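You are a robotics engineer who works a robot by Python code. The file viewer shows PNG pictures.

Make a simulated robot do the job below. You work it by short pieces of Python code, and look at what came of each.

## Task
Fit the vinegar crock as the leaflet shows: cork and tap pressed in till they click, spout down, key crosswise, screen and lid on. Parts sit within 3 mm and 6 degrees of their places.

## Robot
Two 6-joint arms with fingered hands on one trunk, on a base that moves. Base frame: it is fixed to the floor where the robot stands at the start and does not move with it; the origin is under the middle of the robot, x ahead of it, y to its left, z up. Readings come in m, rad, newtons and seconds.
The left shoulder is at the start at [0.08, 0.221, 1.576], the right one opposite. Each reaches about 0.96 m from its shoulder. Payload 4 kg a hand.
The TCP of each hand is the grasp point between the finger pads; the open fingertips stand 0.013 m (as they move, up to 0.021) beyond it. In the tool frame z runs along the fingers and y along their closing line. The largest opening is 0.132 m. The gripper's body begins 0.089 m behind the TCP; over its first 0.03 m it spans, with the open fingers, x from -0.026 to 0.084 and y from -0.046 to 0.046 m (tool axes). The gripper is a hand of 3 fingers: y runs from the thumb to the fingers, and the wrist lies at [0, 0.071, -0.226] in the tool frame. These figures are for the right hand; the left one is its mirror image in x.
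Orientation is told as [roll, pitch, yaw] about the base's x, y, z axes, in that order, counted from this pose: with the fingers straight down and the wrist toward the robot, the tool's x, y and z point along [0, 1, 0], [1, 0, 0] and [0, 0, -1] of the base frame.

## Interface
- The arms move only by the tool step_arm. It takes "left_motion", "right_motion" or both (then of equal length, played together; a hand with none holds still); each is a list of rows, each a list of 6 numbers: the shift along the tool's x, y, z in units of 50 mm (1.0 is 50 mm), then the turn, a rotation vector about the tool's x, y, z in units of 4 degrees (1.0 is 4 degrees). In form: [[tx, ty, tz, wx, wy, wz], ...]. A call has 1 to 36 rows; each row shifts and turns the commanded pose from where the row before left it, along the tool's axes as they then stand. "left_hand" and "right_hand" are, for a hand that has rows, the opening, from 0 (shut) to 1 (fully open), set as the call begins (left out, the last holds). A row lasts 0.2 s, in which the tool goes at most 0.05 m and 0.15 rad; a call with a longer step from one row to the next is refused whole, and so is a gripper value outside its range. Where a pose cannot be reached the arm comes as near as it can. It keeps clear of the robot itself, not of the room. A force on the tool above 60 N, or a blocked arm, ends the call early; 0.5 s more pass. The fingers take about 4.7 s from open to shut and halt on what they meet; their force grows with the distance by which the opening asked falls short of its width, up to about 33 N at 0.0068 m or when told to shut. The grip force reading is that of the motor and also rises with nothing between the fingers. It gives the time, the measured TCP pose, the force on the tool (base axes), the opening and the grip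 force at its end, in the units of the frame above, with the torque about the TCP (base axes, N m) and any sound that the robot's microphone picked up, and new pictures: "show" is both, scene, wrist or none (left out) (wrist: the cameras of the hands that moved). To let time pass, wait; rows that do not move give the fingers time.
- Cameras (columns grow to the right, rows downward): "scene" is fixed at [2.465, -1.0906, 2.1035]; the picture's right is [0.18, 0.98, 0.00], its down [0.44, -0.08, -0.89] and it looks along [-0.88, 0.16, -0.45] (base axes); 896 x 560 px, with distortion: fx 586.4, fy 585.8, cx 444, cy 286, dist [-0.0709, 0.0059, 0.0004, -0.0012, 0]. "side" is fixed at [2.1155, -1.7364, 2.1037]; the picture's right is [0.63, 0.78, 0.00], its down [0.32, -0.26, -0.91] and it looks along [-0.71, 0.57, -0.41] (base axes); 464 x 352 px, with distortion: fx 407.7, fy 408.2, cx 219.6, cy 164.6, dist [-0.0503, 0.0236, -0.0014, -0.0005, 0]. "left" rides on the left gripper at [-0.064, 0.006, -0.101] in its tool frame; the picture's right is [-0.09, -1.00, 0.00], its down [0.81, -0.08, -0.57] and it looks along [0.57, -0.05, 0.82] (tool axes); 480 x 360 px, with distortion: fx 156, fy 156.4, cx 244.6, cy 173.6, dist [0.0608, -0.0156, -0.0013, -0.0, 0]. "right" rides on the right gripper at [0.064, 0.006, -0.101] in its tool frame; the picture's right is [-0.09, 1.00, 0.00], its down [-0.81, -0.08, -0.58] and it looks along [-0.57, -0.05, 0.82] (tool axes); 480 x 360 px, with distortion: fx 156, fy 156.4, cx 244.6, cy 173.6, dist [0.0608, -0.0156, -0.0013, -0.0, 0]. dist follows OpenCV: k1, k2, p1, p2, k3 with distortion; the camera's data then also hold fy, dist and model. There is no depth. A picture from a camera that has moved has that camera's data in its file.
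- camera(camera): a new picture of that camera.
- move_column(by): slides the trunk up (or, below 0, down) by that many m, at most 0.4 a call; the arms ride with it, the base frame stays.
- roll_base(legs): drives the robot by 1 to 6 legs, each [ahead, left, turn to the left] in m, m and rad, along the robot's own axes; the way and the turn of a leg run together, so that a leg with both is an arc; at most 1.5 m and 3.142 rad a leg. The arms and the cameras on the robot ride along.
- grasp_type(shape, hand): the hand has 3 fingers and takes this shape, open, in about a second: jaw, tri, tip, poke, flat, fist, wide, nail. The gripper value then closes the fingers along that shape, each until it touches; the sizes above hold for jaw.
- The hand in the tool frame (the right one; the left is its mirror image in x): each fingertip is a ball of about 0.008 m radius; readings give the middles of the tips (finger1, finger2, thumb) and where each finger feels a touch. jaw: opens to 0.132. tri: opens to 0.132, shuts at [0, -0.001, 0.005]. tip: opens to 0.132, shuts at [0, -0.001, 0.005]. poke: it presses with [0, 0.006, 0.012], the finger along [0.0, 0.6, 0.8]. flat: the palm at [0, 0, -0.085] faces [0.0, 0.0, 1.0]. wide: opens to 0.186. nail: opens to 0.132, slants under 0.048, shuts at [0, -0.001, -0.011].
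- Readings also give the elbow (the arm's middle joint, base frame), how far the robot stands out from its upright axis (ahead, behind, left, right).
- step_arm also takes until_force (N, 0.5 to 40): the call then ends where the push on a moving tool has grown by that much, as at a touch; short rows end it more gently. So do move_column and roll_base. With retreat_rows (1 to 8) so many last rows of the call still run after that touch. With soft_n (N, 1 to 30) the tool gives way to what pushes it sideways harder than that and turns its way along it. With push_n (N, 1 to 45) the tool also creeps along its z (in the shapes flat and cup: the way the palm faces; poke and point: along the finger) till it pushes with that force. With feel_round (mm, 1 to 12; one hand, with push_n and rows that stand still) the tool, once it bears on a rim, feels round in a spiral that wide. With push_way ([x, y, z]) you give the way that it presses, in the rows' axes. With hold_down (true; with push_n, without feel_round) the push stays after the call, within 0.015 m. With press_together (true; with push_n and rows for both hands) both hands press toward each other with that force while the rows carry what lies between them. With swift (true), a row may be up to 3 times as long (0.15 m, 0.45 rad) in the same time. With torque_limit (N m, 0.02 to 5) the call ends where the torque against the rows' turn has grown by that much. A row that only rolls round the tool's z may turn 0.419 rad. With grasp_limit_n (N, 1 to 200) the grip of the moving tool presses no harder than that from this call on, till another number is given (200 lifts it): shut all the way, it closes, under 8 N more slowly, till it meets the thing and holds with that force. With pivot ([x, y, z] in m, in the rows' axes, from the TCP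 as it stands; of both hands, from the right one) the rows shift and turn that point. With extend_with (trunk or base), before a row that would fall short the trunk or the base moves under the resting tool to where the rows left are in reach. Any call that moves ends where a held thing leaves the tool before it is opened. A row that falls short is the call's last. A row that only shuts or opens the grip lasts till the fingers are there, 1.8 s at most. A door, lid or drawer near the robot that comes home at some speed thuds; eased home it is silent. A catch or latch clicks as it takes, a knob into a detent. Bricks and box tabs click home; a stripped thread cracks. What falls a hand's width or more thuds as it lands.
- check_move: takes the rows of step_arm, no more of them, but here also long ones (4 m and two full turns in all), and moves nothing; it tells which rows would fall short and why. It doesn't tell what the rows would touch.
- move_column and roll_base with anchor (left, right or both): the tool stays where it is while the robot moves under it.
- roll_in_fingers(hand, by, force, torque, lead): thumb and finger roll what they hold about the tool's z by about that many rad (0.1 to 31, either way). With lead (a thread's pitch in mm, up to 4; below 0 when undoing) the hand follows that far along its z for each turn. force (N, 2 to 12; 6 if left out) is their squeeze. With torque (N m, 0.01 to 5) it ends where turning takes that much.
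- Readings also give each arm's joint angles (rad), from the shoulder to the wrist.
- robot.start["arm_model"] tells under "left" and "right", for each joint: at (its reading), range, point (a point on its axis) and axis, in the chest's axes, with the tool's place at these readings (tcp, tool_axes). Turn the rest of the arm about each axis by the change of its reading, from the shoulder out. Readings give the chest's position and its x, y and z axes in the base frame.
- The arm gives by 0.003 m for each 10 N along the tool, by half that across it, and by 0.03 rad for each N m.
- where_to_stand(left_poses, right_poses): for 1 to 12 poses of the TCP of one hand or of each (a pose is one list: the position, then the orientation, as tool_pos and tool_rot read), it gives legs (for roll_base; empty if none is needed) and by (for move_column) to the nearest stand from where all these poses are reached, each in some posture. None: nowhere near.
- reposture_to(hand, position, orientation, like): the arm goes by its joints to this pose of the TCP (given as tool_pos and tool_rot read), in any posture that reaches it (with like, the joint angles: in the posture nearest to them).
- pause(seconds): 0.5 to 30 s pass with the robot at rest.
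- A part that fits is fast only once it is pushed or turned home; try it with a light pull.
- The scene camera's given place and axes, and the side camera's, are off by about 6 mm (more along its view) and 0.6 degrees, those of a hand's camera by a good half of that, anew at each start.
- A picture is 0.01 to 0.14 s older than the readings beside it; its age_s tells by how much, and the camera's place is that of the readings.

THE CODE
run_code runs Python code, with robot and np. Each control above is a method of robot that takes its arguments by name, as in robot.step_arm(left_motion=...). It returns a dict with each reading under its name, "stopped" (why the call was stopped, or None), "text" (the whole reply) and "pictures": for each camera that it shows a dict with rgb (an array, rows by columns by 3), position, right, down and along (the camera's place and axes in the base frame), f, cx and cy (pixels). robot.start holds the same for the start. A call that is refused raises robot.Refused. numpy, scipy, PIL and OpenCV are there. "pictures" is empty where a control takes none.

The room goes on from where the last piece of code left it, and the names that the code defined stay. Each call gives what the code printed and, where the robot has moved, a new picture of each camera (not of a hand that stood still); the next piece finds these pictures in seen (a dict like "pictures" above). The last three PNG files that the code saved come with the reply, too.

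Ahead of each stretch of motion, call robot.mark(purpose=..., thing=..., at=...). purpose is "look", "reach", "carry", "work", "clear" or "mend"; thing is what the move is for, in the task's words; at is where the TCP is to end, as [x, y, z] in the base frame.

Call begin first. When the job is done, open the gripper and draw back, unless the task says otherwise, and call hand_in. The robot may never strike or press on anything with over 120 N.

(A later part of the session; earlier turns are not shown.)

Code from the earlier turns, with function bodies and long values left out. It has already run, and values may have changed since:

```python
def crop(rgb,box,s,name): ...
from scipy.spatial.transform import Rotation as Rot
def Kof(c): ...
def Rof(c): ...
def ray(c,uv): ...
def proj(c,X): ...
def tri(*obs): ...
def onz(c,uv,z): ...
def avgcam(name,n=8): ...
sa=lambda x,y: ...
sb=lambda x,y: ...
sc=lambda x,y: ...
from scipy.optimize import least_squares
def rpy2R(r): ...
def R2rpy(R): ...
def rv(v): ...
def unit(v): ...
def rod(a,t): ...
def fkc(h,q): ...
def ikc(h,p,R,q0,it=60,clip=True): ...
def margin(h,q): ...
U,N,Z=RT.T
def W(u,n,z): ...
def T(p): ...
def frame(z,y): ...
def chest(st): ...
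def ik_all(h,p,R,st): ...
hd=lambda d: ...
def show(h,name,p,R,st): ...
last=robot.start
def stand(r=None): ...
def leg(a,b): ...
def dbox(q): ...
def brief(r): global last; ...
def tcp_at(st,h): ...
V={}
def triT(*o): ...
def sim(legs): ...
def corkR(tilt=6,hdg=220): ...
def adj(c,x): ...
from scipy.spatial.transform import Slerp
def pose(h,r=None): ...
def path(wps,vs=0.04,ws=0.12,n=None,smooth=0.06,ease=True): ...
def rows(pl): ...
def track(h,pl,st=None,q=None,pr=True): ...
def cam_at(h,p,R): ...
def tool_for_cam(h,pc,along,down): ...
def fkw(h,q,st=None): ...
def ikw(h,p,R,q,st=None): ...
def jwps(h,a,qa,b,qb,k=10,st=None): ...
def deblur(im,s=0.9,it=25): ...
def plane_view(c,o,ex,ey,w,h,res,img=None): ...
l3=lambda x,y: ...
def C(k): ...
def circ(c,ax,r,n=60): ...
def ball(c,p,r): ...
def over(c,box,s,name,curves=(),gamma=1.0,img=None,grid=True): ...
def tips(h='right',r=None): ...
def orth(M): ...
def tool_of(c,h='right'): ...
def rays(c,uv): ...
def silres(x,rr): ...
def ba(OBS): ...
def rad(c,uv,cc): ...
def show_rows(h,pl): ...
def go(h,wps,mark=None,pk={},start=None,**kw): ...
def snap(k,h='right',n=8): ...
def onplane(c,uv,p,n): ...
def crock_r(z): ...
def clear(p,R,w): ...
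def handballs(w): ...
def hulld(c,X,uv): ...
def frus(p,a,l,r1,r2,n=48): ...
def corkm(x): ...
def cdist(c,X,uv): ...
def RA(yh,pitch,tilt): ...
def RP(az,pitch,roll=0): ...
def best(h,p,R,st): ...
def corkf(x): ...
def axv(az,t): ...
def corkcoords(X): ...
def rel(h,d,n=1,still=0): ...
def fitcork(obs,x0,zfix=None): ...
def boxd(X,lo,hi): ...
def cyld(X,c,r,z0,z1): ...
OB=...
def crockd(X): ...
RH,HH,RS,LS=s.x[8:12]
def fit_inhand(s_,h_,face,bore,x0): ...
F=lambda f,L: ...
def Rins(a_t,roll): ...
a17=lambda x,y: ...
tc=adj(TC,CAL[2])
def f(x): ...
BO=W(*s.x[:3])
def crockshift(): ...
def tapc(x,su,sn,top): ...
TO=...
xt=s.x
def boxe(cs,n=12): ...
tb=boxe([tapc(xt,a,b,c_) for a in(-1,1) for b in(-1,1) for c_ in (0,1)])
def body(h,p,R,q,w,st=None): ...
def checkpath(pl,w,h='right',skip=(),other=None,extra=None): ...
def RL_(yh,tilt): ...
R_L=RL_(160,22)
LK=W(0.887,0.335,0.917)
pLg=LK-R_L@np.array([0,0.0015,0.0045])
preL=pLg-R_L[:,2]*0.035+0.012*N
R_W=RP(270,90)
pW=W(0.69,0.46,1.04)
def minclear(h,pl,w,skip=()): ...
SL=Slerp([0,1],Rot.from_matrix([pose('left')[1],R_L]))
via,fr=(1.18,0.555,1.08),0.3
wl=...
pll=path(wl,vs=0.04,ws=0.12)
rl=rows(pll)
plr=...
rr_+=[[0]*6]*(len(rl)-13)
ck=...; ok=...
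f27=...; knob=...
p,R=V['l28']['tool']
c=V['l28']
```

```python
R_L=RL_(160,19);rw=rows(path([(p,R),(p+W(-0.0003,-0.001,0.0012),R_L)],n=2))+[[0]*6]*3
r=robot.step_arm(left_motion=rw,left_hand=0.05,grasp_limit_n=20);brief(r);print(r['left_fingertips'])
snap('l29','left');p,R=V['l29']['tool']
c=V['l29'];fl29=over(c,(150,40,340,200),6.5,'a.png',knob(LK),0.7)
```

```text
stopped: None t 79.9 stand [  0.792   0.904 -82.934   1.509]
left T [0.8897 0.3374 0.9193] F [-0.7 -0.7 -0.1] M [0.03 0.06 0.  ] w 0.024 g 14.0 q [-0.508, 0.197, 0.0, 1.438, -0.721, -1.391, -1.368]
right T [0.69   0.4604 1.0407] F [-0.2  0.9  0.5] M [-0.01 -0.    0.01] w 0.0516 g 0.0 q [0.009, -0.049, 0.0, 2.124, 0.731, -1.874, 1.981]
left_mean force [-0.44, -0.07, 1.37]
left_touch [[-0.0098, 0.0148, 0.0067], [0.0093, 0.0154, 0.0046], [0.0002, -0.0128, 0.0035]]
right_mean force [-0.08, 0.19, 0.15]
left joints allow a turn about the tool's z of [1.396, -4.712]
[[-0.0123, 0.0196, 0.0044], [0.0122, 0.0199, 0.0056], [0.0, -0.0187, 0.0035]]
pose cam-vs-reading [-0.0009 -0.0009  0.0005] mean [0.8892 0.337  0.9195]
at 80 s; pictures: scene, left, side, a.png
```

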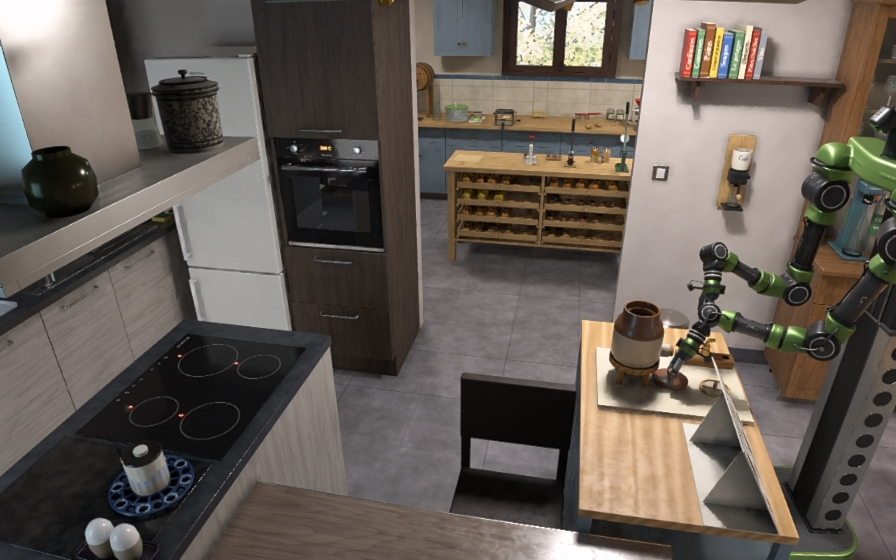

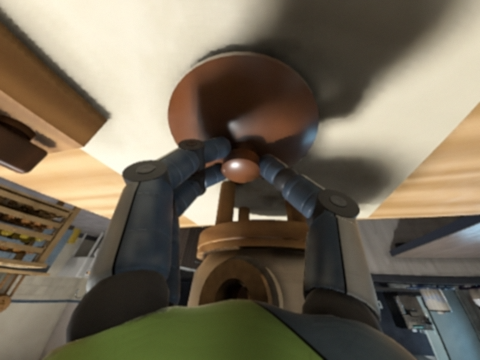

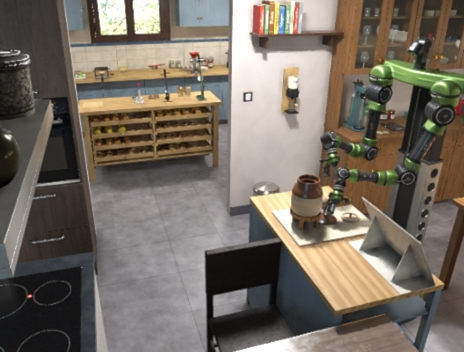

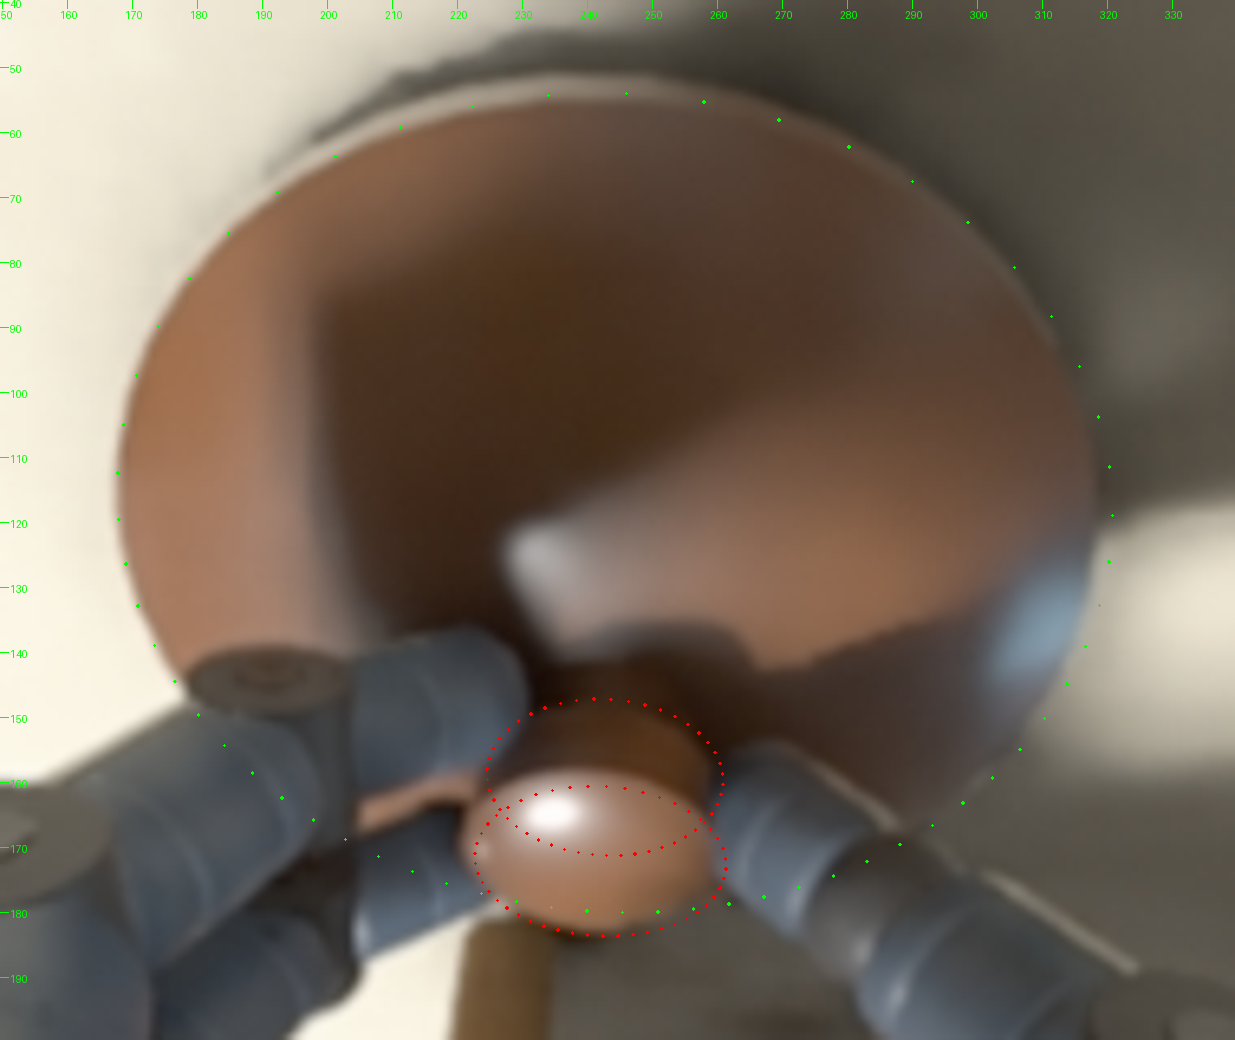

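```python
pl0,Rl0=V['l29']['tool'];LK_t=Rl0.T@(W(0.8865,0.336,0.917)-pl0);LZ_t=Rl0.T@Z
lidb=[np.r_[x,0.012] for x in circ(LK_t-0.032*LZ_t,LZ_t,0.052,17)]
TO+=[('r27',f27(527,366),(1,-1,0)),('r27',f27(672,360),(-1,-1,0)),('r27',f27(455,463),(1,-1,1)),('r27',f27(621,457),(-1,-1,1)),('r27',f27(653,594),(-1,1,1)),('r27',f27(694,480),(-1,1,0))]
wt={'l3':0.4,'r17':0.2,'r8':0.4,'r5':0.4}
def fittap():
    s=least_squares(lambda x:np.concatenate([(proj(C(k),tapc(x,*sg))[0]-uv)*wt.get(k,1) for k,uv,sg in TO]),xt,x_scale=[.01,.01,10,.01,.01,.01,.01],loss='soft_l1');print(s.x,s.cost);return s.x
xt=fittap();tb=boxe([tapc(xt,a,b,c_) for a in(-1,1) for b in(-1,1) for c_ in (0,1)])
THT=26;R_T=RP(270+xt[2],90+THT);gT=W(xt[0],xt[1],0.939);pT=gT-R_T@np.array([0,-0.0005,0.0045]);preT=pT-R_T[:,2]*0.045
Rw=rod(Z,np.radians(-10))@Rl0
wl=[(pl0,Rl0),(pl0+W(0.008,0.006,0.02),Rl0),(W(0.985,0.36,0.975),Rl0),(W(1.0,0.33,1.17),Rw),(W(1.11,0.27,1.215),Rw)]
pll=path(wl,vs=0.035,smooth=0.05);plr=path([pose('right'),(W(0.72,0.445,1.02),RP(268,104)),(preT,R_T)],n=7,smooth=0.15);plr=[plr[0]]*(len(pll)-len(plr))+plr
checkpath(pll,0.024,'left',skip=('lid',),other=('right',plr,0.05),extra=lidb);checkpath(plr[-8:]+[(pT,R_T),(pT+0.035*Z,R_T)],0.05)
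```

```text
[ 0.7447  0.4738 -2.1373  0.026   0.0229  0.911   0.9558] 1.9375136828543145
0 [0.889 0.337 0.92 ] [-0.51  0.21  0.    1.42 -0.72 -1.39 -1.37] e0.000 [(-0.003, 'mat'), (-0.001, 'crock')] arms 0.046
1 [0.897 0.34  0.93 ] [-0.49  0.19  0.    1.47 -0.71 -1.4  -1.4 ] e0.000 [(0.003, 'crock'), (0.007, 'mat')] arms 0.056
2 [0.92  0.347 0.948] [-0.45  0.15  0.    1.57 -0.69 -1.42 -1.48] e0.000 [(0.013, 'crock'), (0.017, 'cork')] arms 0.083
3 [0.949 0.353 0.961] [-0.39  0.12  0.    1.65 -0.67 -1.42 -1.55] e0.000 [(0.013, 'crock'), (0.024, 'cork')] arms 0.114
4 [0.974 0.357 0.976] [-0.33  0.1   0.    1.72 -0.65 -1.43 -1.63] e0.000 [(0.023, 'crock'), (0.04, 'boss')] arms 0.141
5 [0.986 0.356 1.001] [-0.3   0.1   0.    1.79 -0.62 -1.45 -1.71] e0.000 [(0.028, 'crock'), (0.031, 'boss')] arms 0.159
6 [0.989 0.351 1.032] [-0.28  0.13  0.    1.85 -0.6  -1.5  -1.8 ] e0.000 [(0.023, 'boss'), (0.023, 'cork')] arms 0.173
7 [0.992 0.346 1.064] [-0.27  0.17  0.    1.9  -0.58 -1.55 -1.88] e0.000 [(0.028, 'crock'), (0.029, 'boss')] arms 0.189
8 [0.994 0.341 1.096] [-0.26  0.21  0.    1.94 -0.56 -1.61 -1.95] e0.000 [(0.025, 'crock'), (0.03, 'leaflet')] arms 0.197
9 [0.997 0.336 1.127] [-0.24  0.26  0.    1.98 -0.54 -1.66 -2.03] e0.000 [(0.026, 'crock'), (0.032, 'leaflet')] arms 0.194
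10 [1.003 0.33  1.156] [-0.22  0.32  0.    2.   -0.51 -1.71 -2.09] e0.000 [(0.026, 'leaflet'), (0.036, 'crock')] arms 0.193
11 [1.019 0.32  1.176] [-0.18  0.37  0.    1.99 -0.48 -1.73 -2.15] e0.000 [(0.013, 'leaflet'), (0.049, 'crock')] arms 0.207
12 [1.045 0.306 1.188] [-0.12  0.42  0.    1.95 -0.45 -1.72 -2.19] e0.000 [(0.012, 'leaflet'), (0.061, 'crock')] arms 0.229
13 [1.071 0.291 1.199] [-0.06  0.47  0.    1.91 -0.41 -1.71 -2.23] e0.000 [(0.023, 'leaflet'), (0.078, 'crock')] arms 0.250
14 [1.098 0.277 1.21 ] [-0.01  0.52  0.    1.85 -0.38 -1.69 -2.27] e0.000 [(0.034, 'leaflet'), (0.097, 'crock')] arms 0.275
15 [1.11  0.27  1.215] [ 0.01  0.54  0.    1.82 -0.36 -1.68 -2.28] e0.000 [(0.038, 'leaflet'), (0.107, 'crock')] arms 0.287
0 [0.69  0.46  1.041] [ 0.01 -0.04  0.    2.11  0.73 -1.88  1.98] e0.000 [(0.039, 'tap'), (0.096, 'key')] 
1 [0.694 0.458 1.038] [ 0.   -0.02  0.    2.08  0.74 -1.89  2.01] e0.000 [(0.035, 'tap'), (0.092, 'key')] 
2 [0.703 0.454 1.031] [-0.01  0.03  0.    2.    0.76 -1.9   2.07] e0.000 [(0.029, 'tap'), (0.084, 'key')] 
3 [0.713 0.449 1.024] [-0.03  0.08  0.    1.91  0.77 -1.91  2.12] e0.000 [(0.024, 'tap'), (0.076, 'key')] 
4 [0.722 0.447 1.015] [-0.04  0.12  0.    1.82  0.79 -1.91  2.15] e0.000 [(0.017, 'tap'), (0.067, 'key')] 
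5 [0.731 0.449 1.003] [-0.05  0.15  0.    1.73  0.81 -1.91  2.18] e0.000 [(0.012, 'tap'), (0.057, 'key')] 
6 [0.739 0.451 0.99 ] [-0.07  0.19  0.    1.63  0.83 -1.9   2.2 ] e0.000 [(0.016, 'tap'), (0.046, 'key')] 
7 [0.743 0.452 0.983] [-0.07  0.2   0.    1.58  0.84 -1.9   2.21] e0.000 [(0.018, 'tap'), (0.04, 'key')] 
8 [0.744 0.472 0.943] [-0.08  0.14  0.    1.54  0.81 -1.82  2.14] e0.000 [(0.01, 'tap'), (0.015, 'rack')] 
9 [0.744 0.472 0.978] [-0.08  0.15  0.    1.64  0.84 -1.89  2.22] e0.000 [(0.014, 'tap'), (0.048, 'key')]
at 80 s; pictures: none, as the robot has not moved
```

```python
wl=[(pl0,Rl0),(pl0+W(0.006,0.008,0.02),Rl0),(W(0.985,0.365,0.975),Rl0),(W(0.99,0.335,1.2),Rw),(W(1.10,0.27,1.24),Rw)]
pll=path(wl,vs=0.033,smooth=0.05);plr=path([V['r27']['tool'],(W(0.725,0.445,1.028),RP(268,104)),(preT,R_T)],n=7,smooth=0.15);plr=[plr[0]]*(len(pll)-len(plr))+plr
print(minclear('left',pll,0.024,('lid',)),minclear('right',plr,0.05))
ck=robot.check_move(right_motion=rows(plr),left_motion=rows(pll))['text'];print(ck)
if 'fall short' not in ck:
    robot.mark(purpose='carry',thing='lid',at=wl[-1][0].tolist())
    brief(robot.step_arm(right_motion=rows(plr),left_motion=rows(pll)))
    OB.pop('lid');snap('l30','left');snap('r30');p,R=V['l30']['tool']
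    def lidcurves(p,R): k=p+R@LK_t;z=R@LZ_t;return [frus(k-0.006*z,z,0.013,0.0147,0.0147),circ(k-0.029*z,z,0.063)]
    fl30=over(V['l30'],(100,40,340,240),5,'a.png',lidcurves(p,R),0.7)
    f30=over(C('r30'),(180,100,300,220),9,'b.png',[tb],0.7);print(T(preT))
```

```text
(0.01, 'cork') (0.015, 'tap')
every row is in reach
left fingertips at the last pose, as now bent (base frame): [[1.116, -0.144, 1.233], [1.097, -0.157, 1.241], [1.131, -0.18, 1.239]]
right fingertips at the last pose, as now bent (base frame): [[0.826, 0.144, 0.973], [0.835, 0.164, 0.982], [0.893, 0.124, 0.979]]
stopped: None t 83.7 stand [  0.792   0.904 -82.934   1.511]
left T [1.0979 0.2712 1.2425] F [ 0.  -0.1 -2.6] M [ 0.01 -0.03 -0.03] w 0.024 g 20.0 q [-0.012, 0.576, 0.0, 1.878, -0.382, -1.761, -2.295]
right T [0.7446 0.4517 0.9823] F [0.  0.  0.7] M [ 0.01 -0.01 -0.02] w 0.0516 g 0.0 q [-0.073, 0.19, 0.0, 1.597, 0.838, -1.895, 2.211]
left_touch [[-0.0078, 0.0147, 0.0051], [0.0095, 0.0153, 0.0045], [-0.0004, -0.0119, 0.0033]]
left joints allow a turn about the tool's z of [0.698, -0.524]
right joints allow a turn about the tool's z of [0.873, -0.175]
pose cam-vs-reading [-0.0005 -0.0015 -0.0008] mean [1.0977 0.2705 1.2421]
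pose cam-vs-reading [ 0.0003  0.0002 -0.0005] mean [0.7448 0.4518 0.982 ]
[0.7434 0.4522 0.9835]
at 84 s; pictures: scene, right, left, side, a.png, b.png
```

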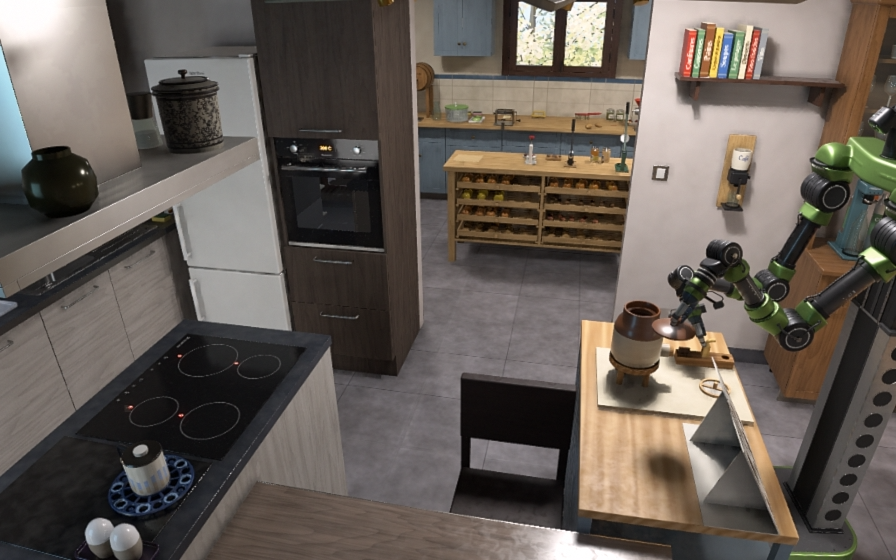

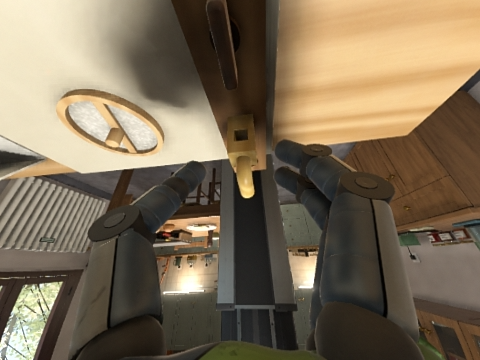

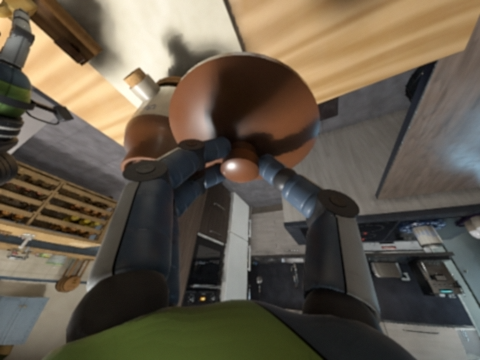

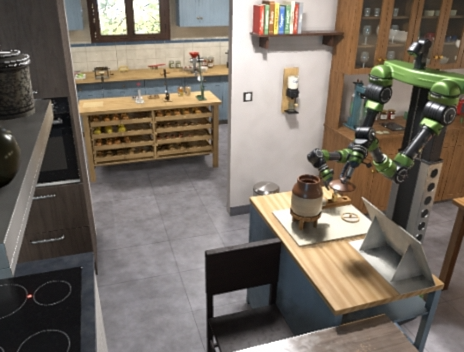

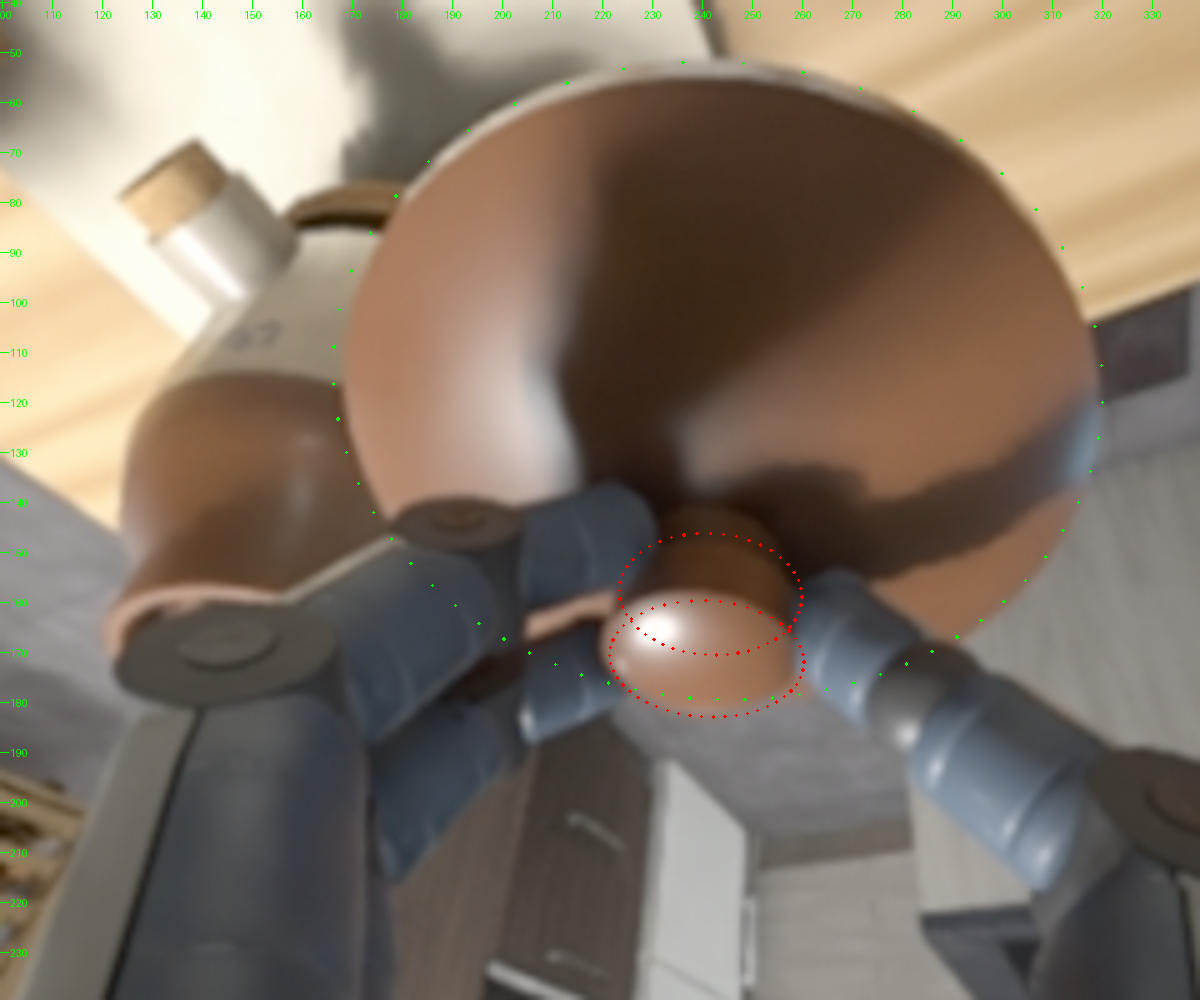

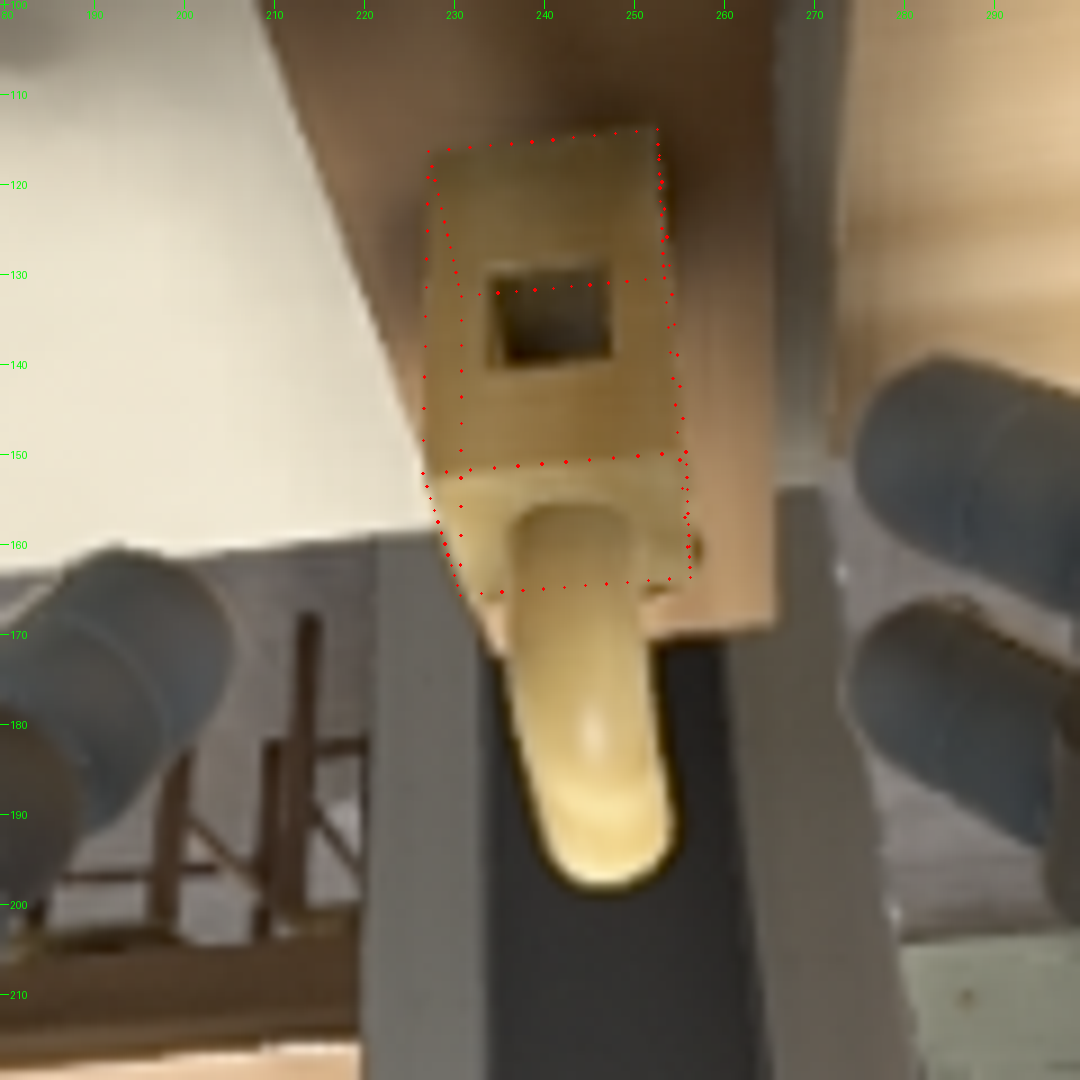

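```python
TO+=[('r30',f30(427,152),(1,-1,0)),('r30',f30(657,128),(-1,-1,0)),('r30',f30(424,478),(1,-1,1)),('r30',f30(684,455),(-1,-1,1)),('r30',f30(692,582),(-1,1,1)),('r30',f30(466,602),(1,1,1))]
xt=fittap();tb=boxe([tapc(xt,a,b,c_) for a in(-1,1) for b in(-1,1) for c_ in (0,1)])
print([T(onplane(C('r30'),f30(*q),tapc(xt,0,-1,0),hd(xt[2]+90))) for q in [(488,269),(609,259),(613,359),(486,369)]])
R_T=RP(270+xt[2],90+THT);gT=W(xt[0],xt[1],0.937);pT=gT-R_T@np.array([0,-0.0005,0.0045])
r=go('right',[(pT,R_T)],('reach','tap'),dict(vs=0.016),start=V['r30']['tool'],hand=0.32)
snap('r31');p,R=V['r31']['tool'];print(T(pT),[T(p+R@np.array(t)) for t in last['right_fingertips']])
f31=over(C('r31'),(180,100,300,220),9,'b.png',[tb],0.7)
```

```text
[ 0.7446  0.4739 -1.559   0.0258  0.0232  0.911   0.9562] 2.1878895350928014
[array([0.7506, 0.4621, 0.9295]), array([0.7376, 0.4625, 0.9298]), array([0.7378, 0.4625, 0.9435]), array([0.7509, 0.4621, 0.9432])]
stopped: None t 85.3 stand [  0.792   0.904 -82.934   1.511]
left T [1.0977 0.2702 1.2406] F [ 0.2  0.4 -2. ] M [ 0.03 -0.01 -0.03] w 0.024 g 19.6 q [-0.012, 0.576, 0.0, 1.876, -0.384, -1.758, -2.293]
right T [0.7451 0.4715 0.9413] F [-0.6 -0.2 -0.1] M [-0.01 -0.01  0.01] w 0.0413 g 0.0 q [-0.084, 0.131, 0.0, 1.553, 0.817, -1.826, 2.136]
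left_touch [[-0.0076, 0.0141, 0.0043], [0.0085, 0.0158, 0.0034], [0.0002, -0.0119, 0.0038]]
right joints allow a turn about the tool's z of [0.873, -0.349]
pose cam-vs-reading [-0.0006  0.0011  0.0004] mean [0.7447 0.472  0.9415]
[0.7441 0.4719 0.941 ] [array([0.7163, 0.4645, 0.9318]), array([0.7155, 0.4868, 0.9422]), array([0.7743, 0.4727, 0.9378])]
at 85 s; pictures: scene, right, side, b.png
```

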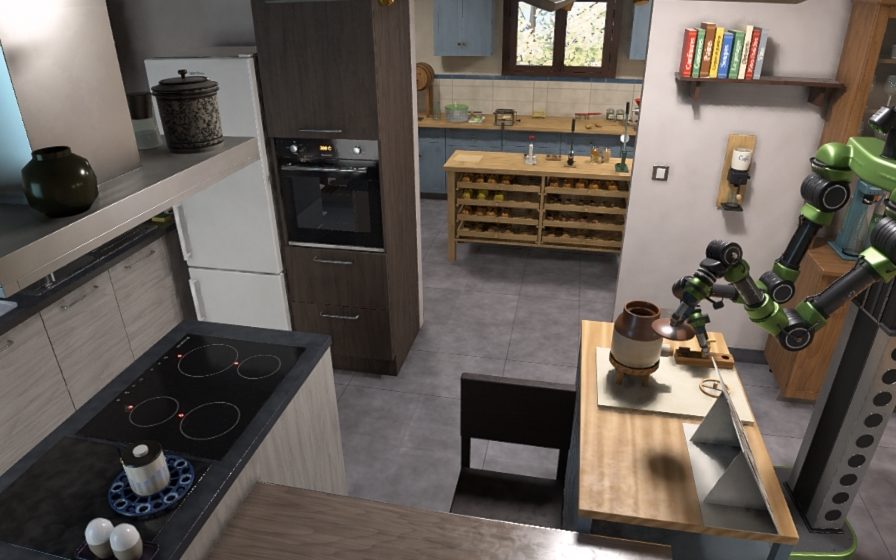

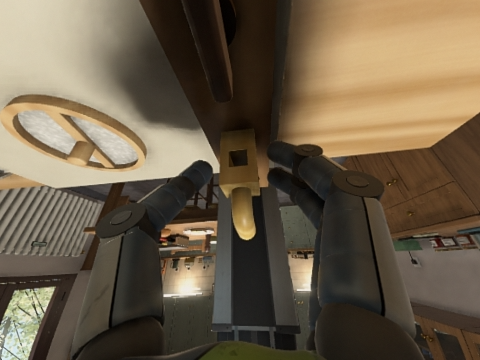

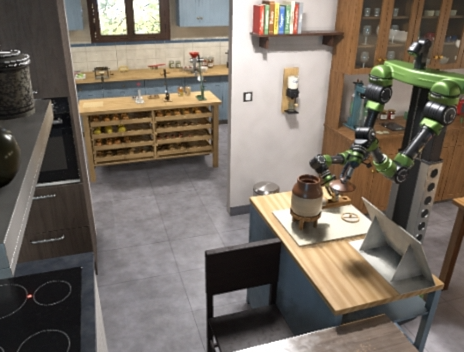

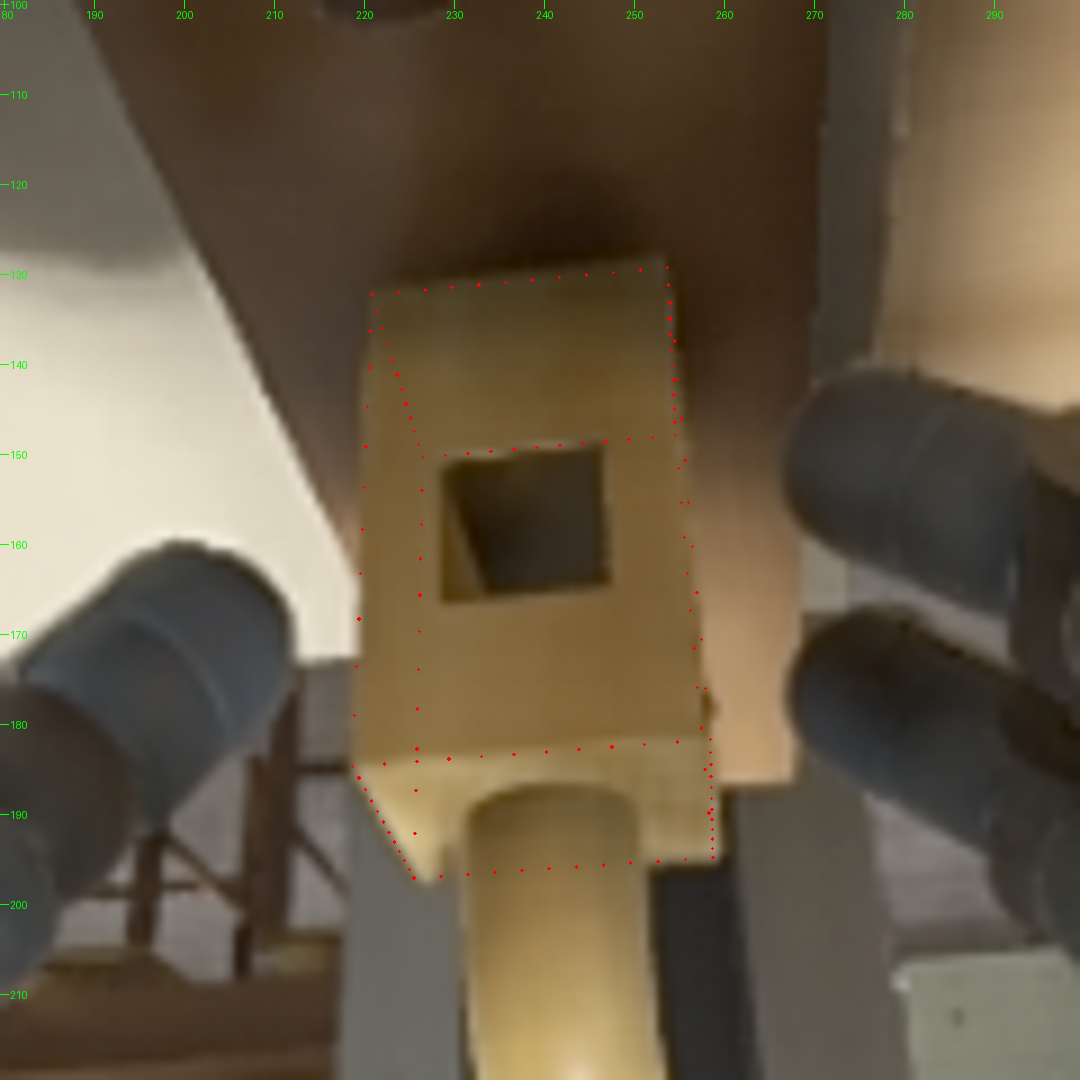

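```python
r=robot.step_arm(right_motion=rel('right',W(0,-0.0005,0),1,3),right_hand=0.05,grasp_limit_n=30);brief(r)
snap('r32');p,R=V['r32']['tool']
f32=over(C('r32'),(180,100,300,220),9,'a.png',[tb],0.7)
if all(t is not None for t in r.get('right_touch',[None])):
    robot.mark(purpose='carry',thing='tap',at=(p+0.04*Z).tolist())
    brief(robot.step_arm(right_motion=rel('right',0.012*Z,2)+rel('right',0.028*Z,2),until_force=10))
    snap('r33');f33=over(C('r33'),(180,100,300,220),9,'b.png',[],0.7)
```

```text
stopped: None t 87.1 stand [  0.792   0.904 -82.934   1.511]
left T [1.0976 0.2702 1.2406] F [ 0.6 -0.5 -2.6] M [-0.03  0.02 -0.01] w 0.024 g 19.9 q [-0.012, 0.576, 0.0, 1.876, -0.384, -1.758, -2.293]
right T [0.7449 0.4716 0.9408] F [-1.1  0.1 -0.3] M [-0.01  0.06  0.  ] w 0.0234 g 29.6 q [-0.086, 0.131, 0.0, 1.552, 0.815, -1.824, 2.136]
left_mean force [0.03, 0.16, -2.41]
left_touch [[-0.0083, 0.0139, 0.0052], [0.0093, 0.0159, 0.0044], [0.0001, -0.0122, 0.0028]]
right_mean force [-1.18, 0.48, 0.09]
right_touch [[0.0124, 0.014, 0.0056], [-0.0106, 0.0134, 0.0054], [-0.0003, -0.011, 0.0025]]
right joints allow a turn about the tool's z of [0.873, -0.349]
pose cam-vs-reading [-0.0006  0.0011  0.0005] mean [0.7446 0.4721 0.941 ]
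stopped: None t 89.9 stand [  0.792   0.904 -82.934   1.511]
left T [1.0977 0.2702 1.2405] F [-0.2  0.  -2.9] M [-0.01  0.01  0.02] w 0.0241 g 20.0 q [-0.012, 0.576, 0.0, 1.876, -0.384, -1.758, -2.293]
right T [0.7437 0.4718 0.9824] F [ 0.5 -1.1  0.2] M [-0.01 -0.    0.01] w 0.0231 g 30.2 q [-0.082, 0.136, 0.0, 1.667, 0.843, -1.906, 2.224]
left_touch [[-0.0078, 0.0134, 0.0046], [0.0086, 0.0154, 0.0044], [-0.0007, -0.0128, 0.0037]]
right_touch [[0.0111, 0.0137, 0.0036], [-0.012, 0.0144, 0.0045], [-0.0005, -0.0118, 0.0026]]
right joints allow a turn about the tool's z of [0.873, -0.175]
pose cam-vs-reading [-0.0015  0.0009  0.0007] mean [0.743  0.4723 0.9827]
at 90 s; pictures: scene, right, side, a.png, b.png
```

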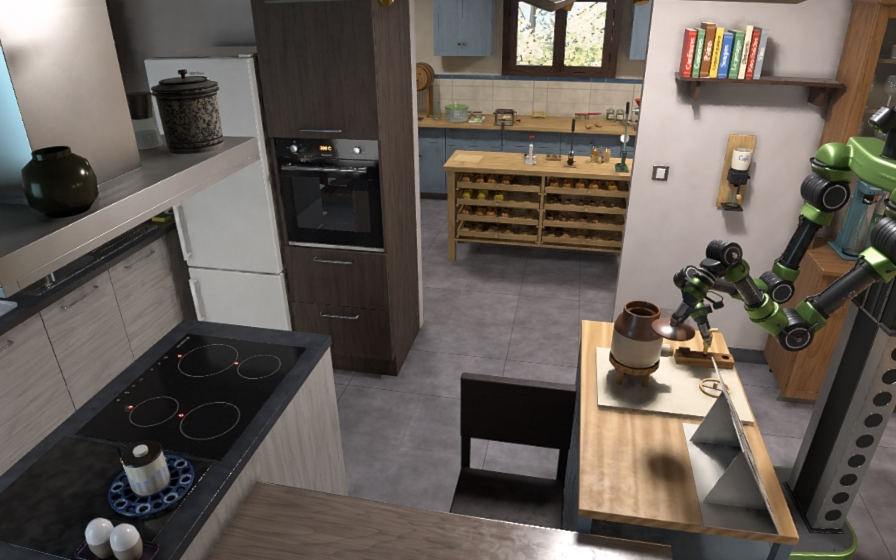

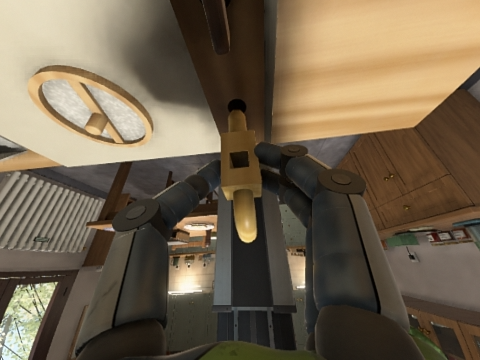

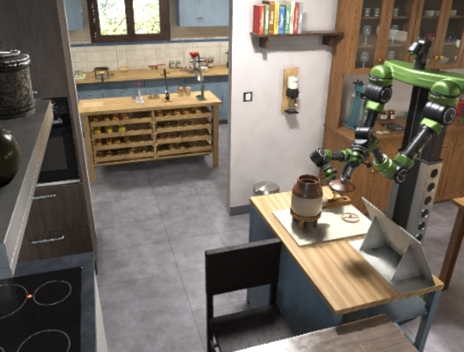

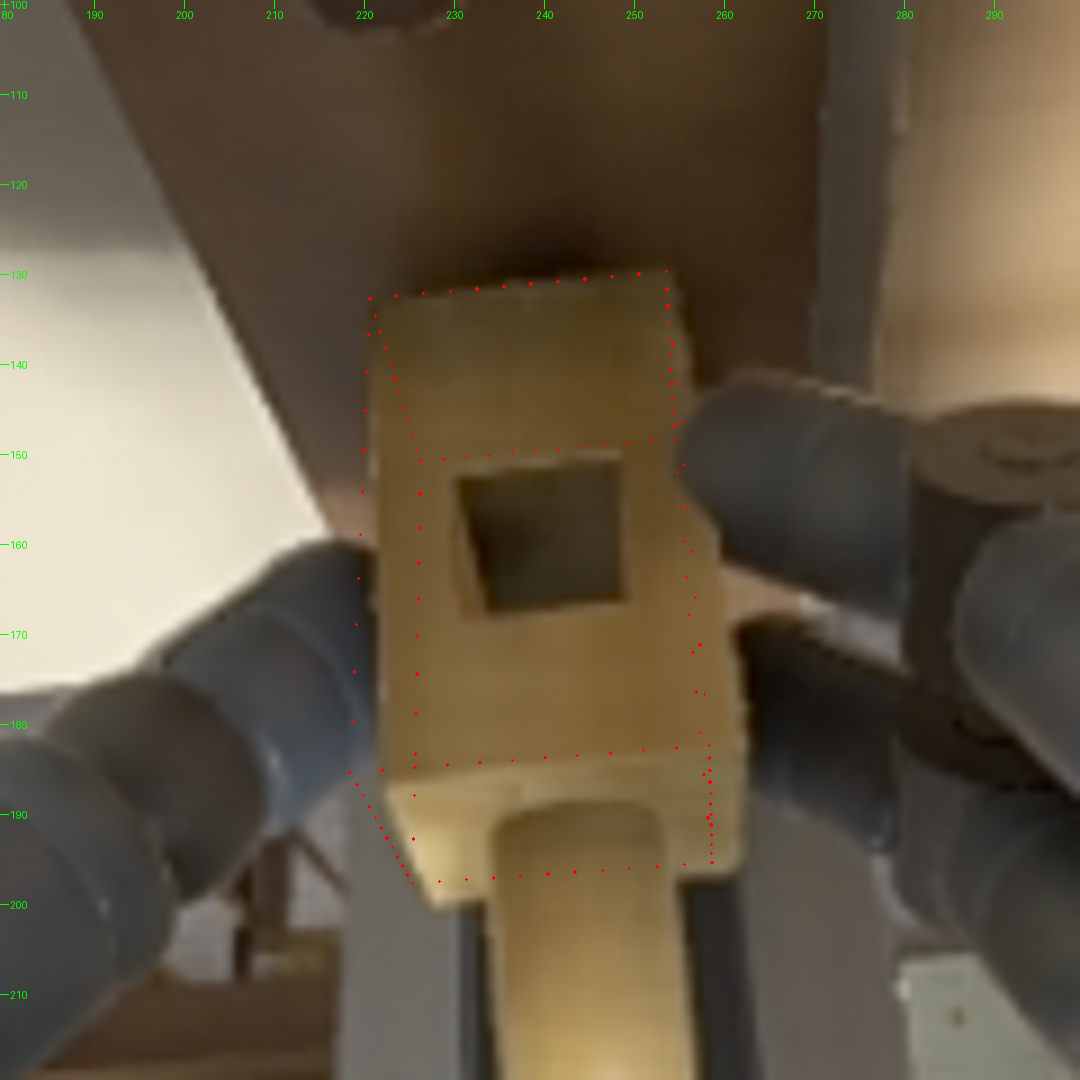

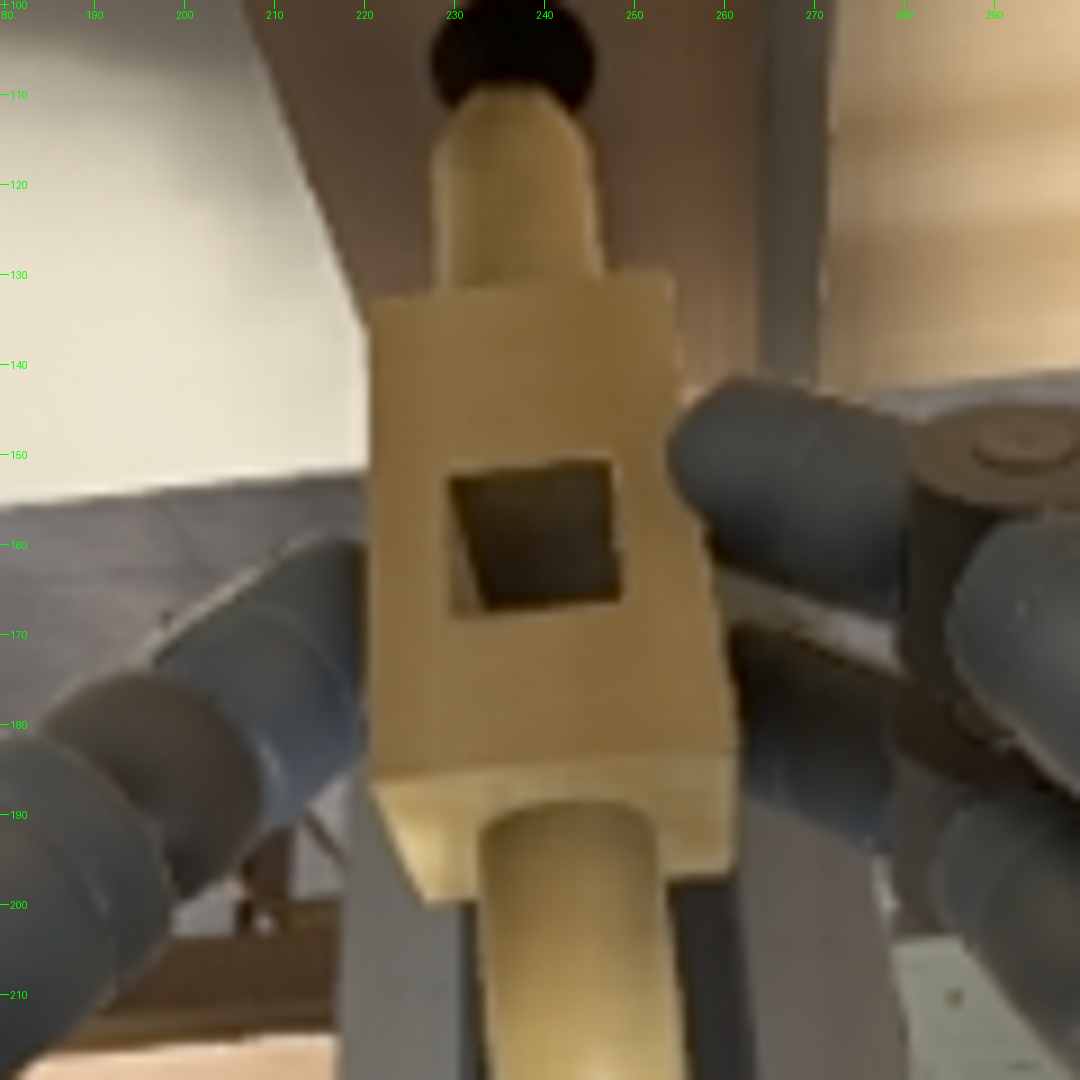

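```python
TO+=[('r31',f31(370,290),(1,-1,0)),('r31',f31(668,259),(-1,-1,0)),('r31',f31(353,766),(1,-1,1)),('r31',f31(712,735),(-1,-1,1)),('r31',f31(719,863),(-1,1,1)),('r31',f31(418,884),(1,1,1))]
xt=fittap()
hc=np.array([T(onplane(C('r31'),f31(*q),tapc(xt,0,-1,0),hd(xt[2]+90))) for q in [(440,461),(604,443),(612,583),(440,604)]]);print(hc)
TW,TT,TLn=xt[3]/2,xt[4]/2,xt[6]-xt[5];h0,h1=hc[:2,2].mean()-xt[5],hc[2:,2].mean()-xt[5];hw=(hc[0,0]-hc[1,0]+hc[3,0]-hc[2,0])/4;print(TW,TT,TLn,h0,h1,hw)
MP=np.array([[TT,-TW,0],[TT,TW,0],[TT,-TW,-TLn],[TT,TW,-TLn],[-TT,TW,-TLn],[-TT,-TW,-TLn],[TT,-hw,-h0],[TT,hw,-h0],[TT,hw,-h1],[TT,-hw,-h1]])
def fit_tap(c,uv,p0,R0_,shank=()):
    def f(x):
        R=R0_@rv(x[3:6]);p=p0+x[:3];e=[(proj(c,p+MP@R.T)-np.array(uv)).ravel()]
        if len(shank): e.append(hulld(c,frus(p,R[:,2],0.03,x[6],x[6]),shank))
        return np.concatenate(e+[[(x[6]-0.008)*10]])
    s=least_squares(f,np.r_[np.zeros(6),0.008],x_scale=[.01]*3+[.2]*3+[.01]);print('cost',s.cost,s.x[:3],np.degrees(s.x[3:6]),s.x[6]);return p0+s.x[:3],R0_@rv(s.x[3:6])
p,R=V['r31']['tool'];tp0,tR0=R.T@(W(xt[0],xt[1],xt[5])-p),R.T@RP(270+xt[2],90)
fit_tap(tc,F(f31,[(370,290),(668,259),(353,766),(712,735),(719,863),(418,884),(440,461),(604,443),(612,583),(440,604)]),tp0,tR0)
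tp_t,tR_t=fit_tap(tc,F(f33,[(368,302),(671,271),(369,783),(738,751),(733,873),(425,905),(447,476),(613,458),(623,600),(450,618)]),tp0,tR0,F(f33,[(433,190),(438,275),(592,180),(603,262)]))
def tapcurves(p,R,L=0.026): return [boxe([p+R@[a*TT,b*TW,-c_*TLn] for a in(-1,1) for b in(-1,1) for c_ in (0,1)]),np.vstack([circ(p+R[:,2]*(L-0.002),R[:,2],0.0085),circ(p+R[:,2]*L,R[:,2],0.007)])]
tc['rgb']=V['r33']['rgb'];over(tc,(180,100,300,220),9,'b.png',tapcurves(tp_t,tR_t),0.7)
CF=BO+HH*N;R_J=RP(270,0)@tR_t.T;preJ=CF+N*(0.026+0.022)-R_J@tp_t
p0,R_=V['r33']['tool'];Rm=Slerp([0,1],Rot.from_matrix([R_,R_J]))
wps=[(W(0.80,0.45,1.01),Rm(0.4).as_matrix()),(preJ,R_J)];pk=dict(vs=0.03,ws=0.13,smooth=0.15)
OB.pop('tap');checkpath(path([(p0,R_)]+wps,**pk)+[(CF-R_J@tp_t,R_J)],0.024,other=('left',[pose('left')],0.024),extra=[np.r_[tp_t+tR_t[:,2]*0.02,0.01],np.r_[tp_t+tR_t@[-0.03,0,-0.07],0.01]])
```

```text
[ 0.7445  0.474  -1.1753  0.0259  0.0236  0.9107  0.9563] 3.0145551441613403
[[0.7511 0.462  0.9296]
 [0.7377 0.4623 0.9293]
 [0.7377 0.4623 0.9426]
 [0.751  0.462  0.9432]]
0.012950511914862775 0.011786196420401802 0.04555520403787905 0.01874216934509143 0.03213816432106131 0.006638064745103173
cost 0.35102740308567554 [ 0.0002  0.     -0.0007] [ 0.2224 -0.4783 -0.5185] 0.008
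cost 0.8937327579469794 [-0.0002 -0.0005 -0.0023] [ 2.3429 -0.6324  1.5034] 0.008069626920511252
0 [0.743 0.472 0.983] [-0.08  0.15  0.    1.64  0.84 -1.9   2.22] e0.000 [(0.013, 'rack'), (0.039, 'key')] arms 0.285
1 [0.748 0.47  0.985] [-0.1   0.13  0.    1.69  0.82 -1.88  2.21] e0.000 [(0.016, 'rack'), (0.034, 'key')] arms 0.277
2 [0.759 0.466 0.99 ] [-0.14  0.09  0.    1.78  0.77 -1.81  2.18] e0.000 [(0.021, 'rack'), (0.025, 'key')] arms 0.259
3 [0.77  0.462 0.995] [-0.18  0.05  0.    1.86  0.71 -1.73  2.15] e0.000 [(0.022, 'key'), (0.027, 'rack')] arms 0.242
4 [0.781 0.457 1.   ] [-0.23  0.01  0.    1.93  0.65 -1.65  2.12] e0.000 [(0.026, 'key'), (0.035, 'rack')] arms 0.225
5 [0.792 0.452 1.003] [-0.29 -0.03  0.    1.99  0.58 -1.55  2.09] e0.000 [(0.036, 'key'), (0.044, 'rack')] arms 0.210
6 [0.803 0.447 1.006] [-0.35 -0.07  0.    2.02  0.51 -1.44  2.06] e0.000 [(0.049, 'key'), (0.054, 'rack')] arms 0.197
7 [0.814 0.442 1.007] [-0.41 -0.11  0.    2.05  0.43 -1.31  2.04] e0.000 [(0.061, 'key'), (0.064, 'rack')] arms 0.184
8 [0.825 0.436 1.007] [-0.47 -0.15  0.    2.05  0.35 -1.17  2.02] e0.000 [(0.072, 'key'), (0.074, 'cork')] arms 0.173
9 [0.837 0.431 1.007] [-0.54 -0.18  0.    2.03  0.26 -1.03  2.01] e0.000 [(0.06, 'cork'), (0.071, 'boss')] arms 0.163
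10 [0.848 0.425 1.006] [-0.6  -0.2   0.    2.    0.15 -0.88  2.03] e0.000 [(0.047, 'cork'), (0.059, 'boss')] arms 0.154
11 [0.859 0.419 1.005] [-0.66 -0.21  0.    1.95  0.03 -0.73  2.06] e0.000 [(0.036, 'cork'), (0.049, 'boss')] arms 0.147
12 [0.87  0.413 1.004] [-0.72 -0.21  0.    1.89 -0.13 -0.59  2.14] e0.000 [(0.027, 'cork'), (0.041, 'boss')] arms 0.142
13 [0.881 0.407 1.003] [-0.77 -0.2   0.    1.81 -0.36 -0.46  2.29] e0.000 [(0.021, 'cork'), (0.035, 'boss')] arms 0.141
14 [0.886 0.405 1.002] [-0.78 -0.19  0.    1.77 -0.5  -0.41  2.39] e0.000 [(0.018, 'cork'), (0.032, 'boss')] arms 0.141
15 [0.886 0.357 1.002] [-0.67 -0.11  0.    1.69 -0.24 -0.37  2.12] e0.000 [(-0.01, 'boss'), (-0.01, 'cork')] arms 0.147
at 90 s; pictures: b.png
```

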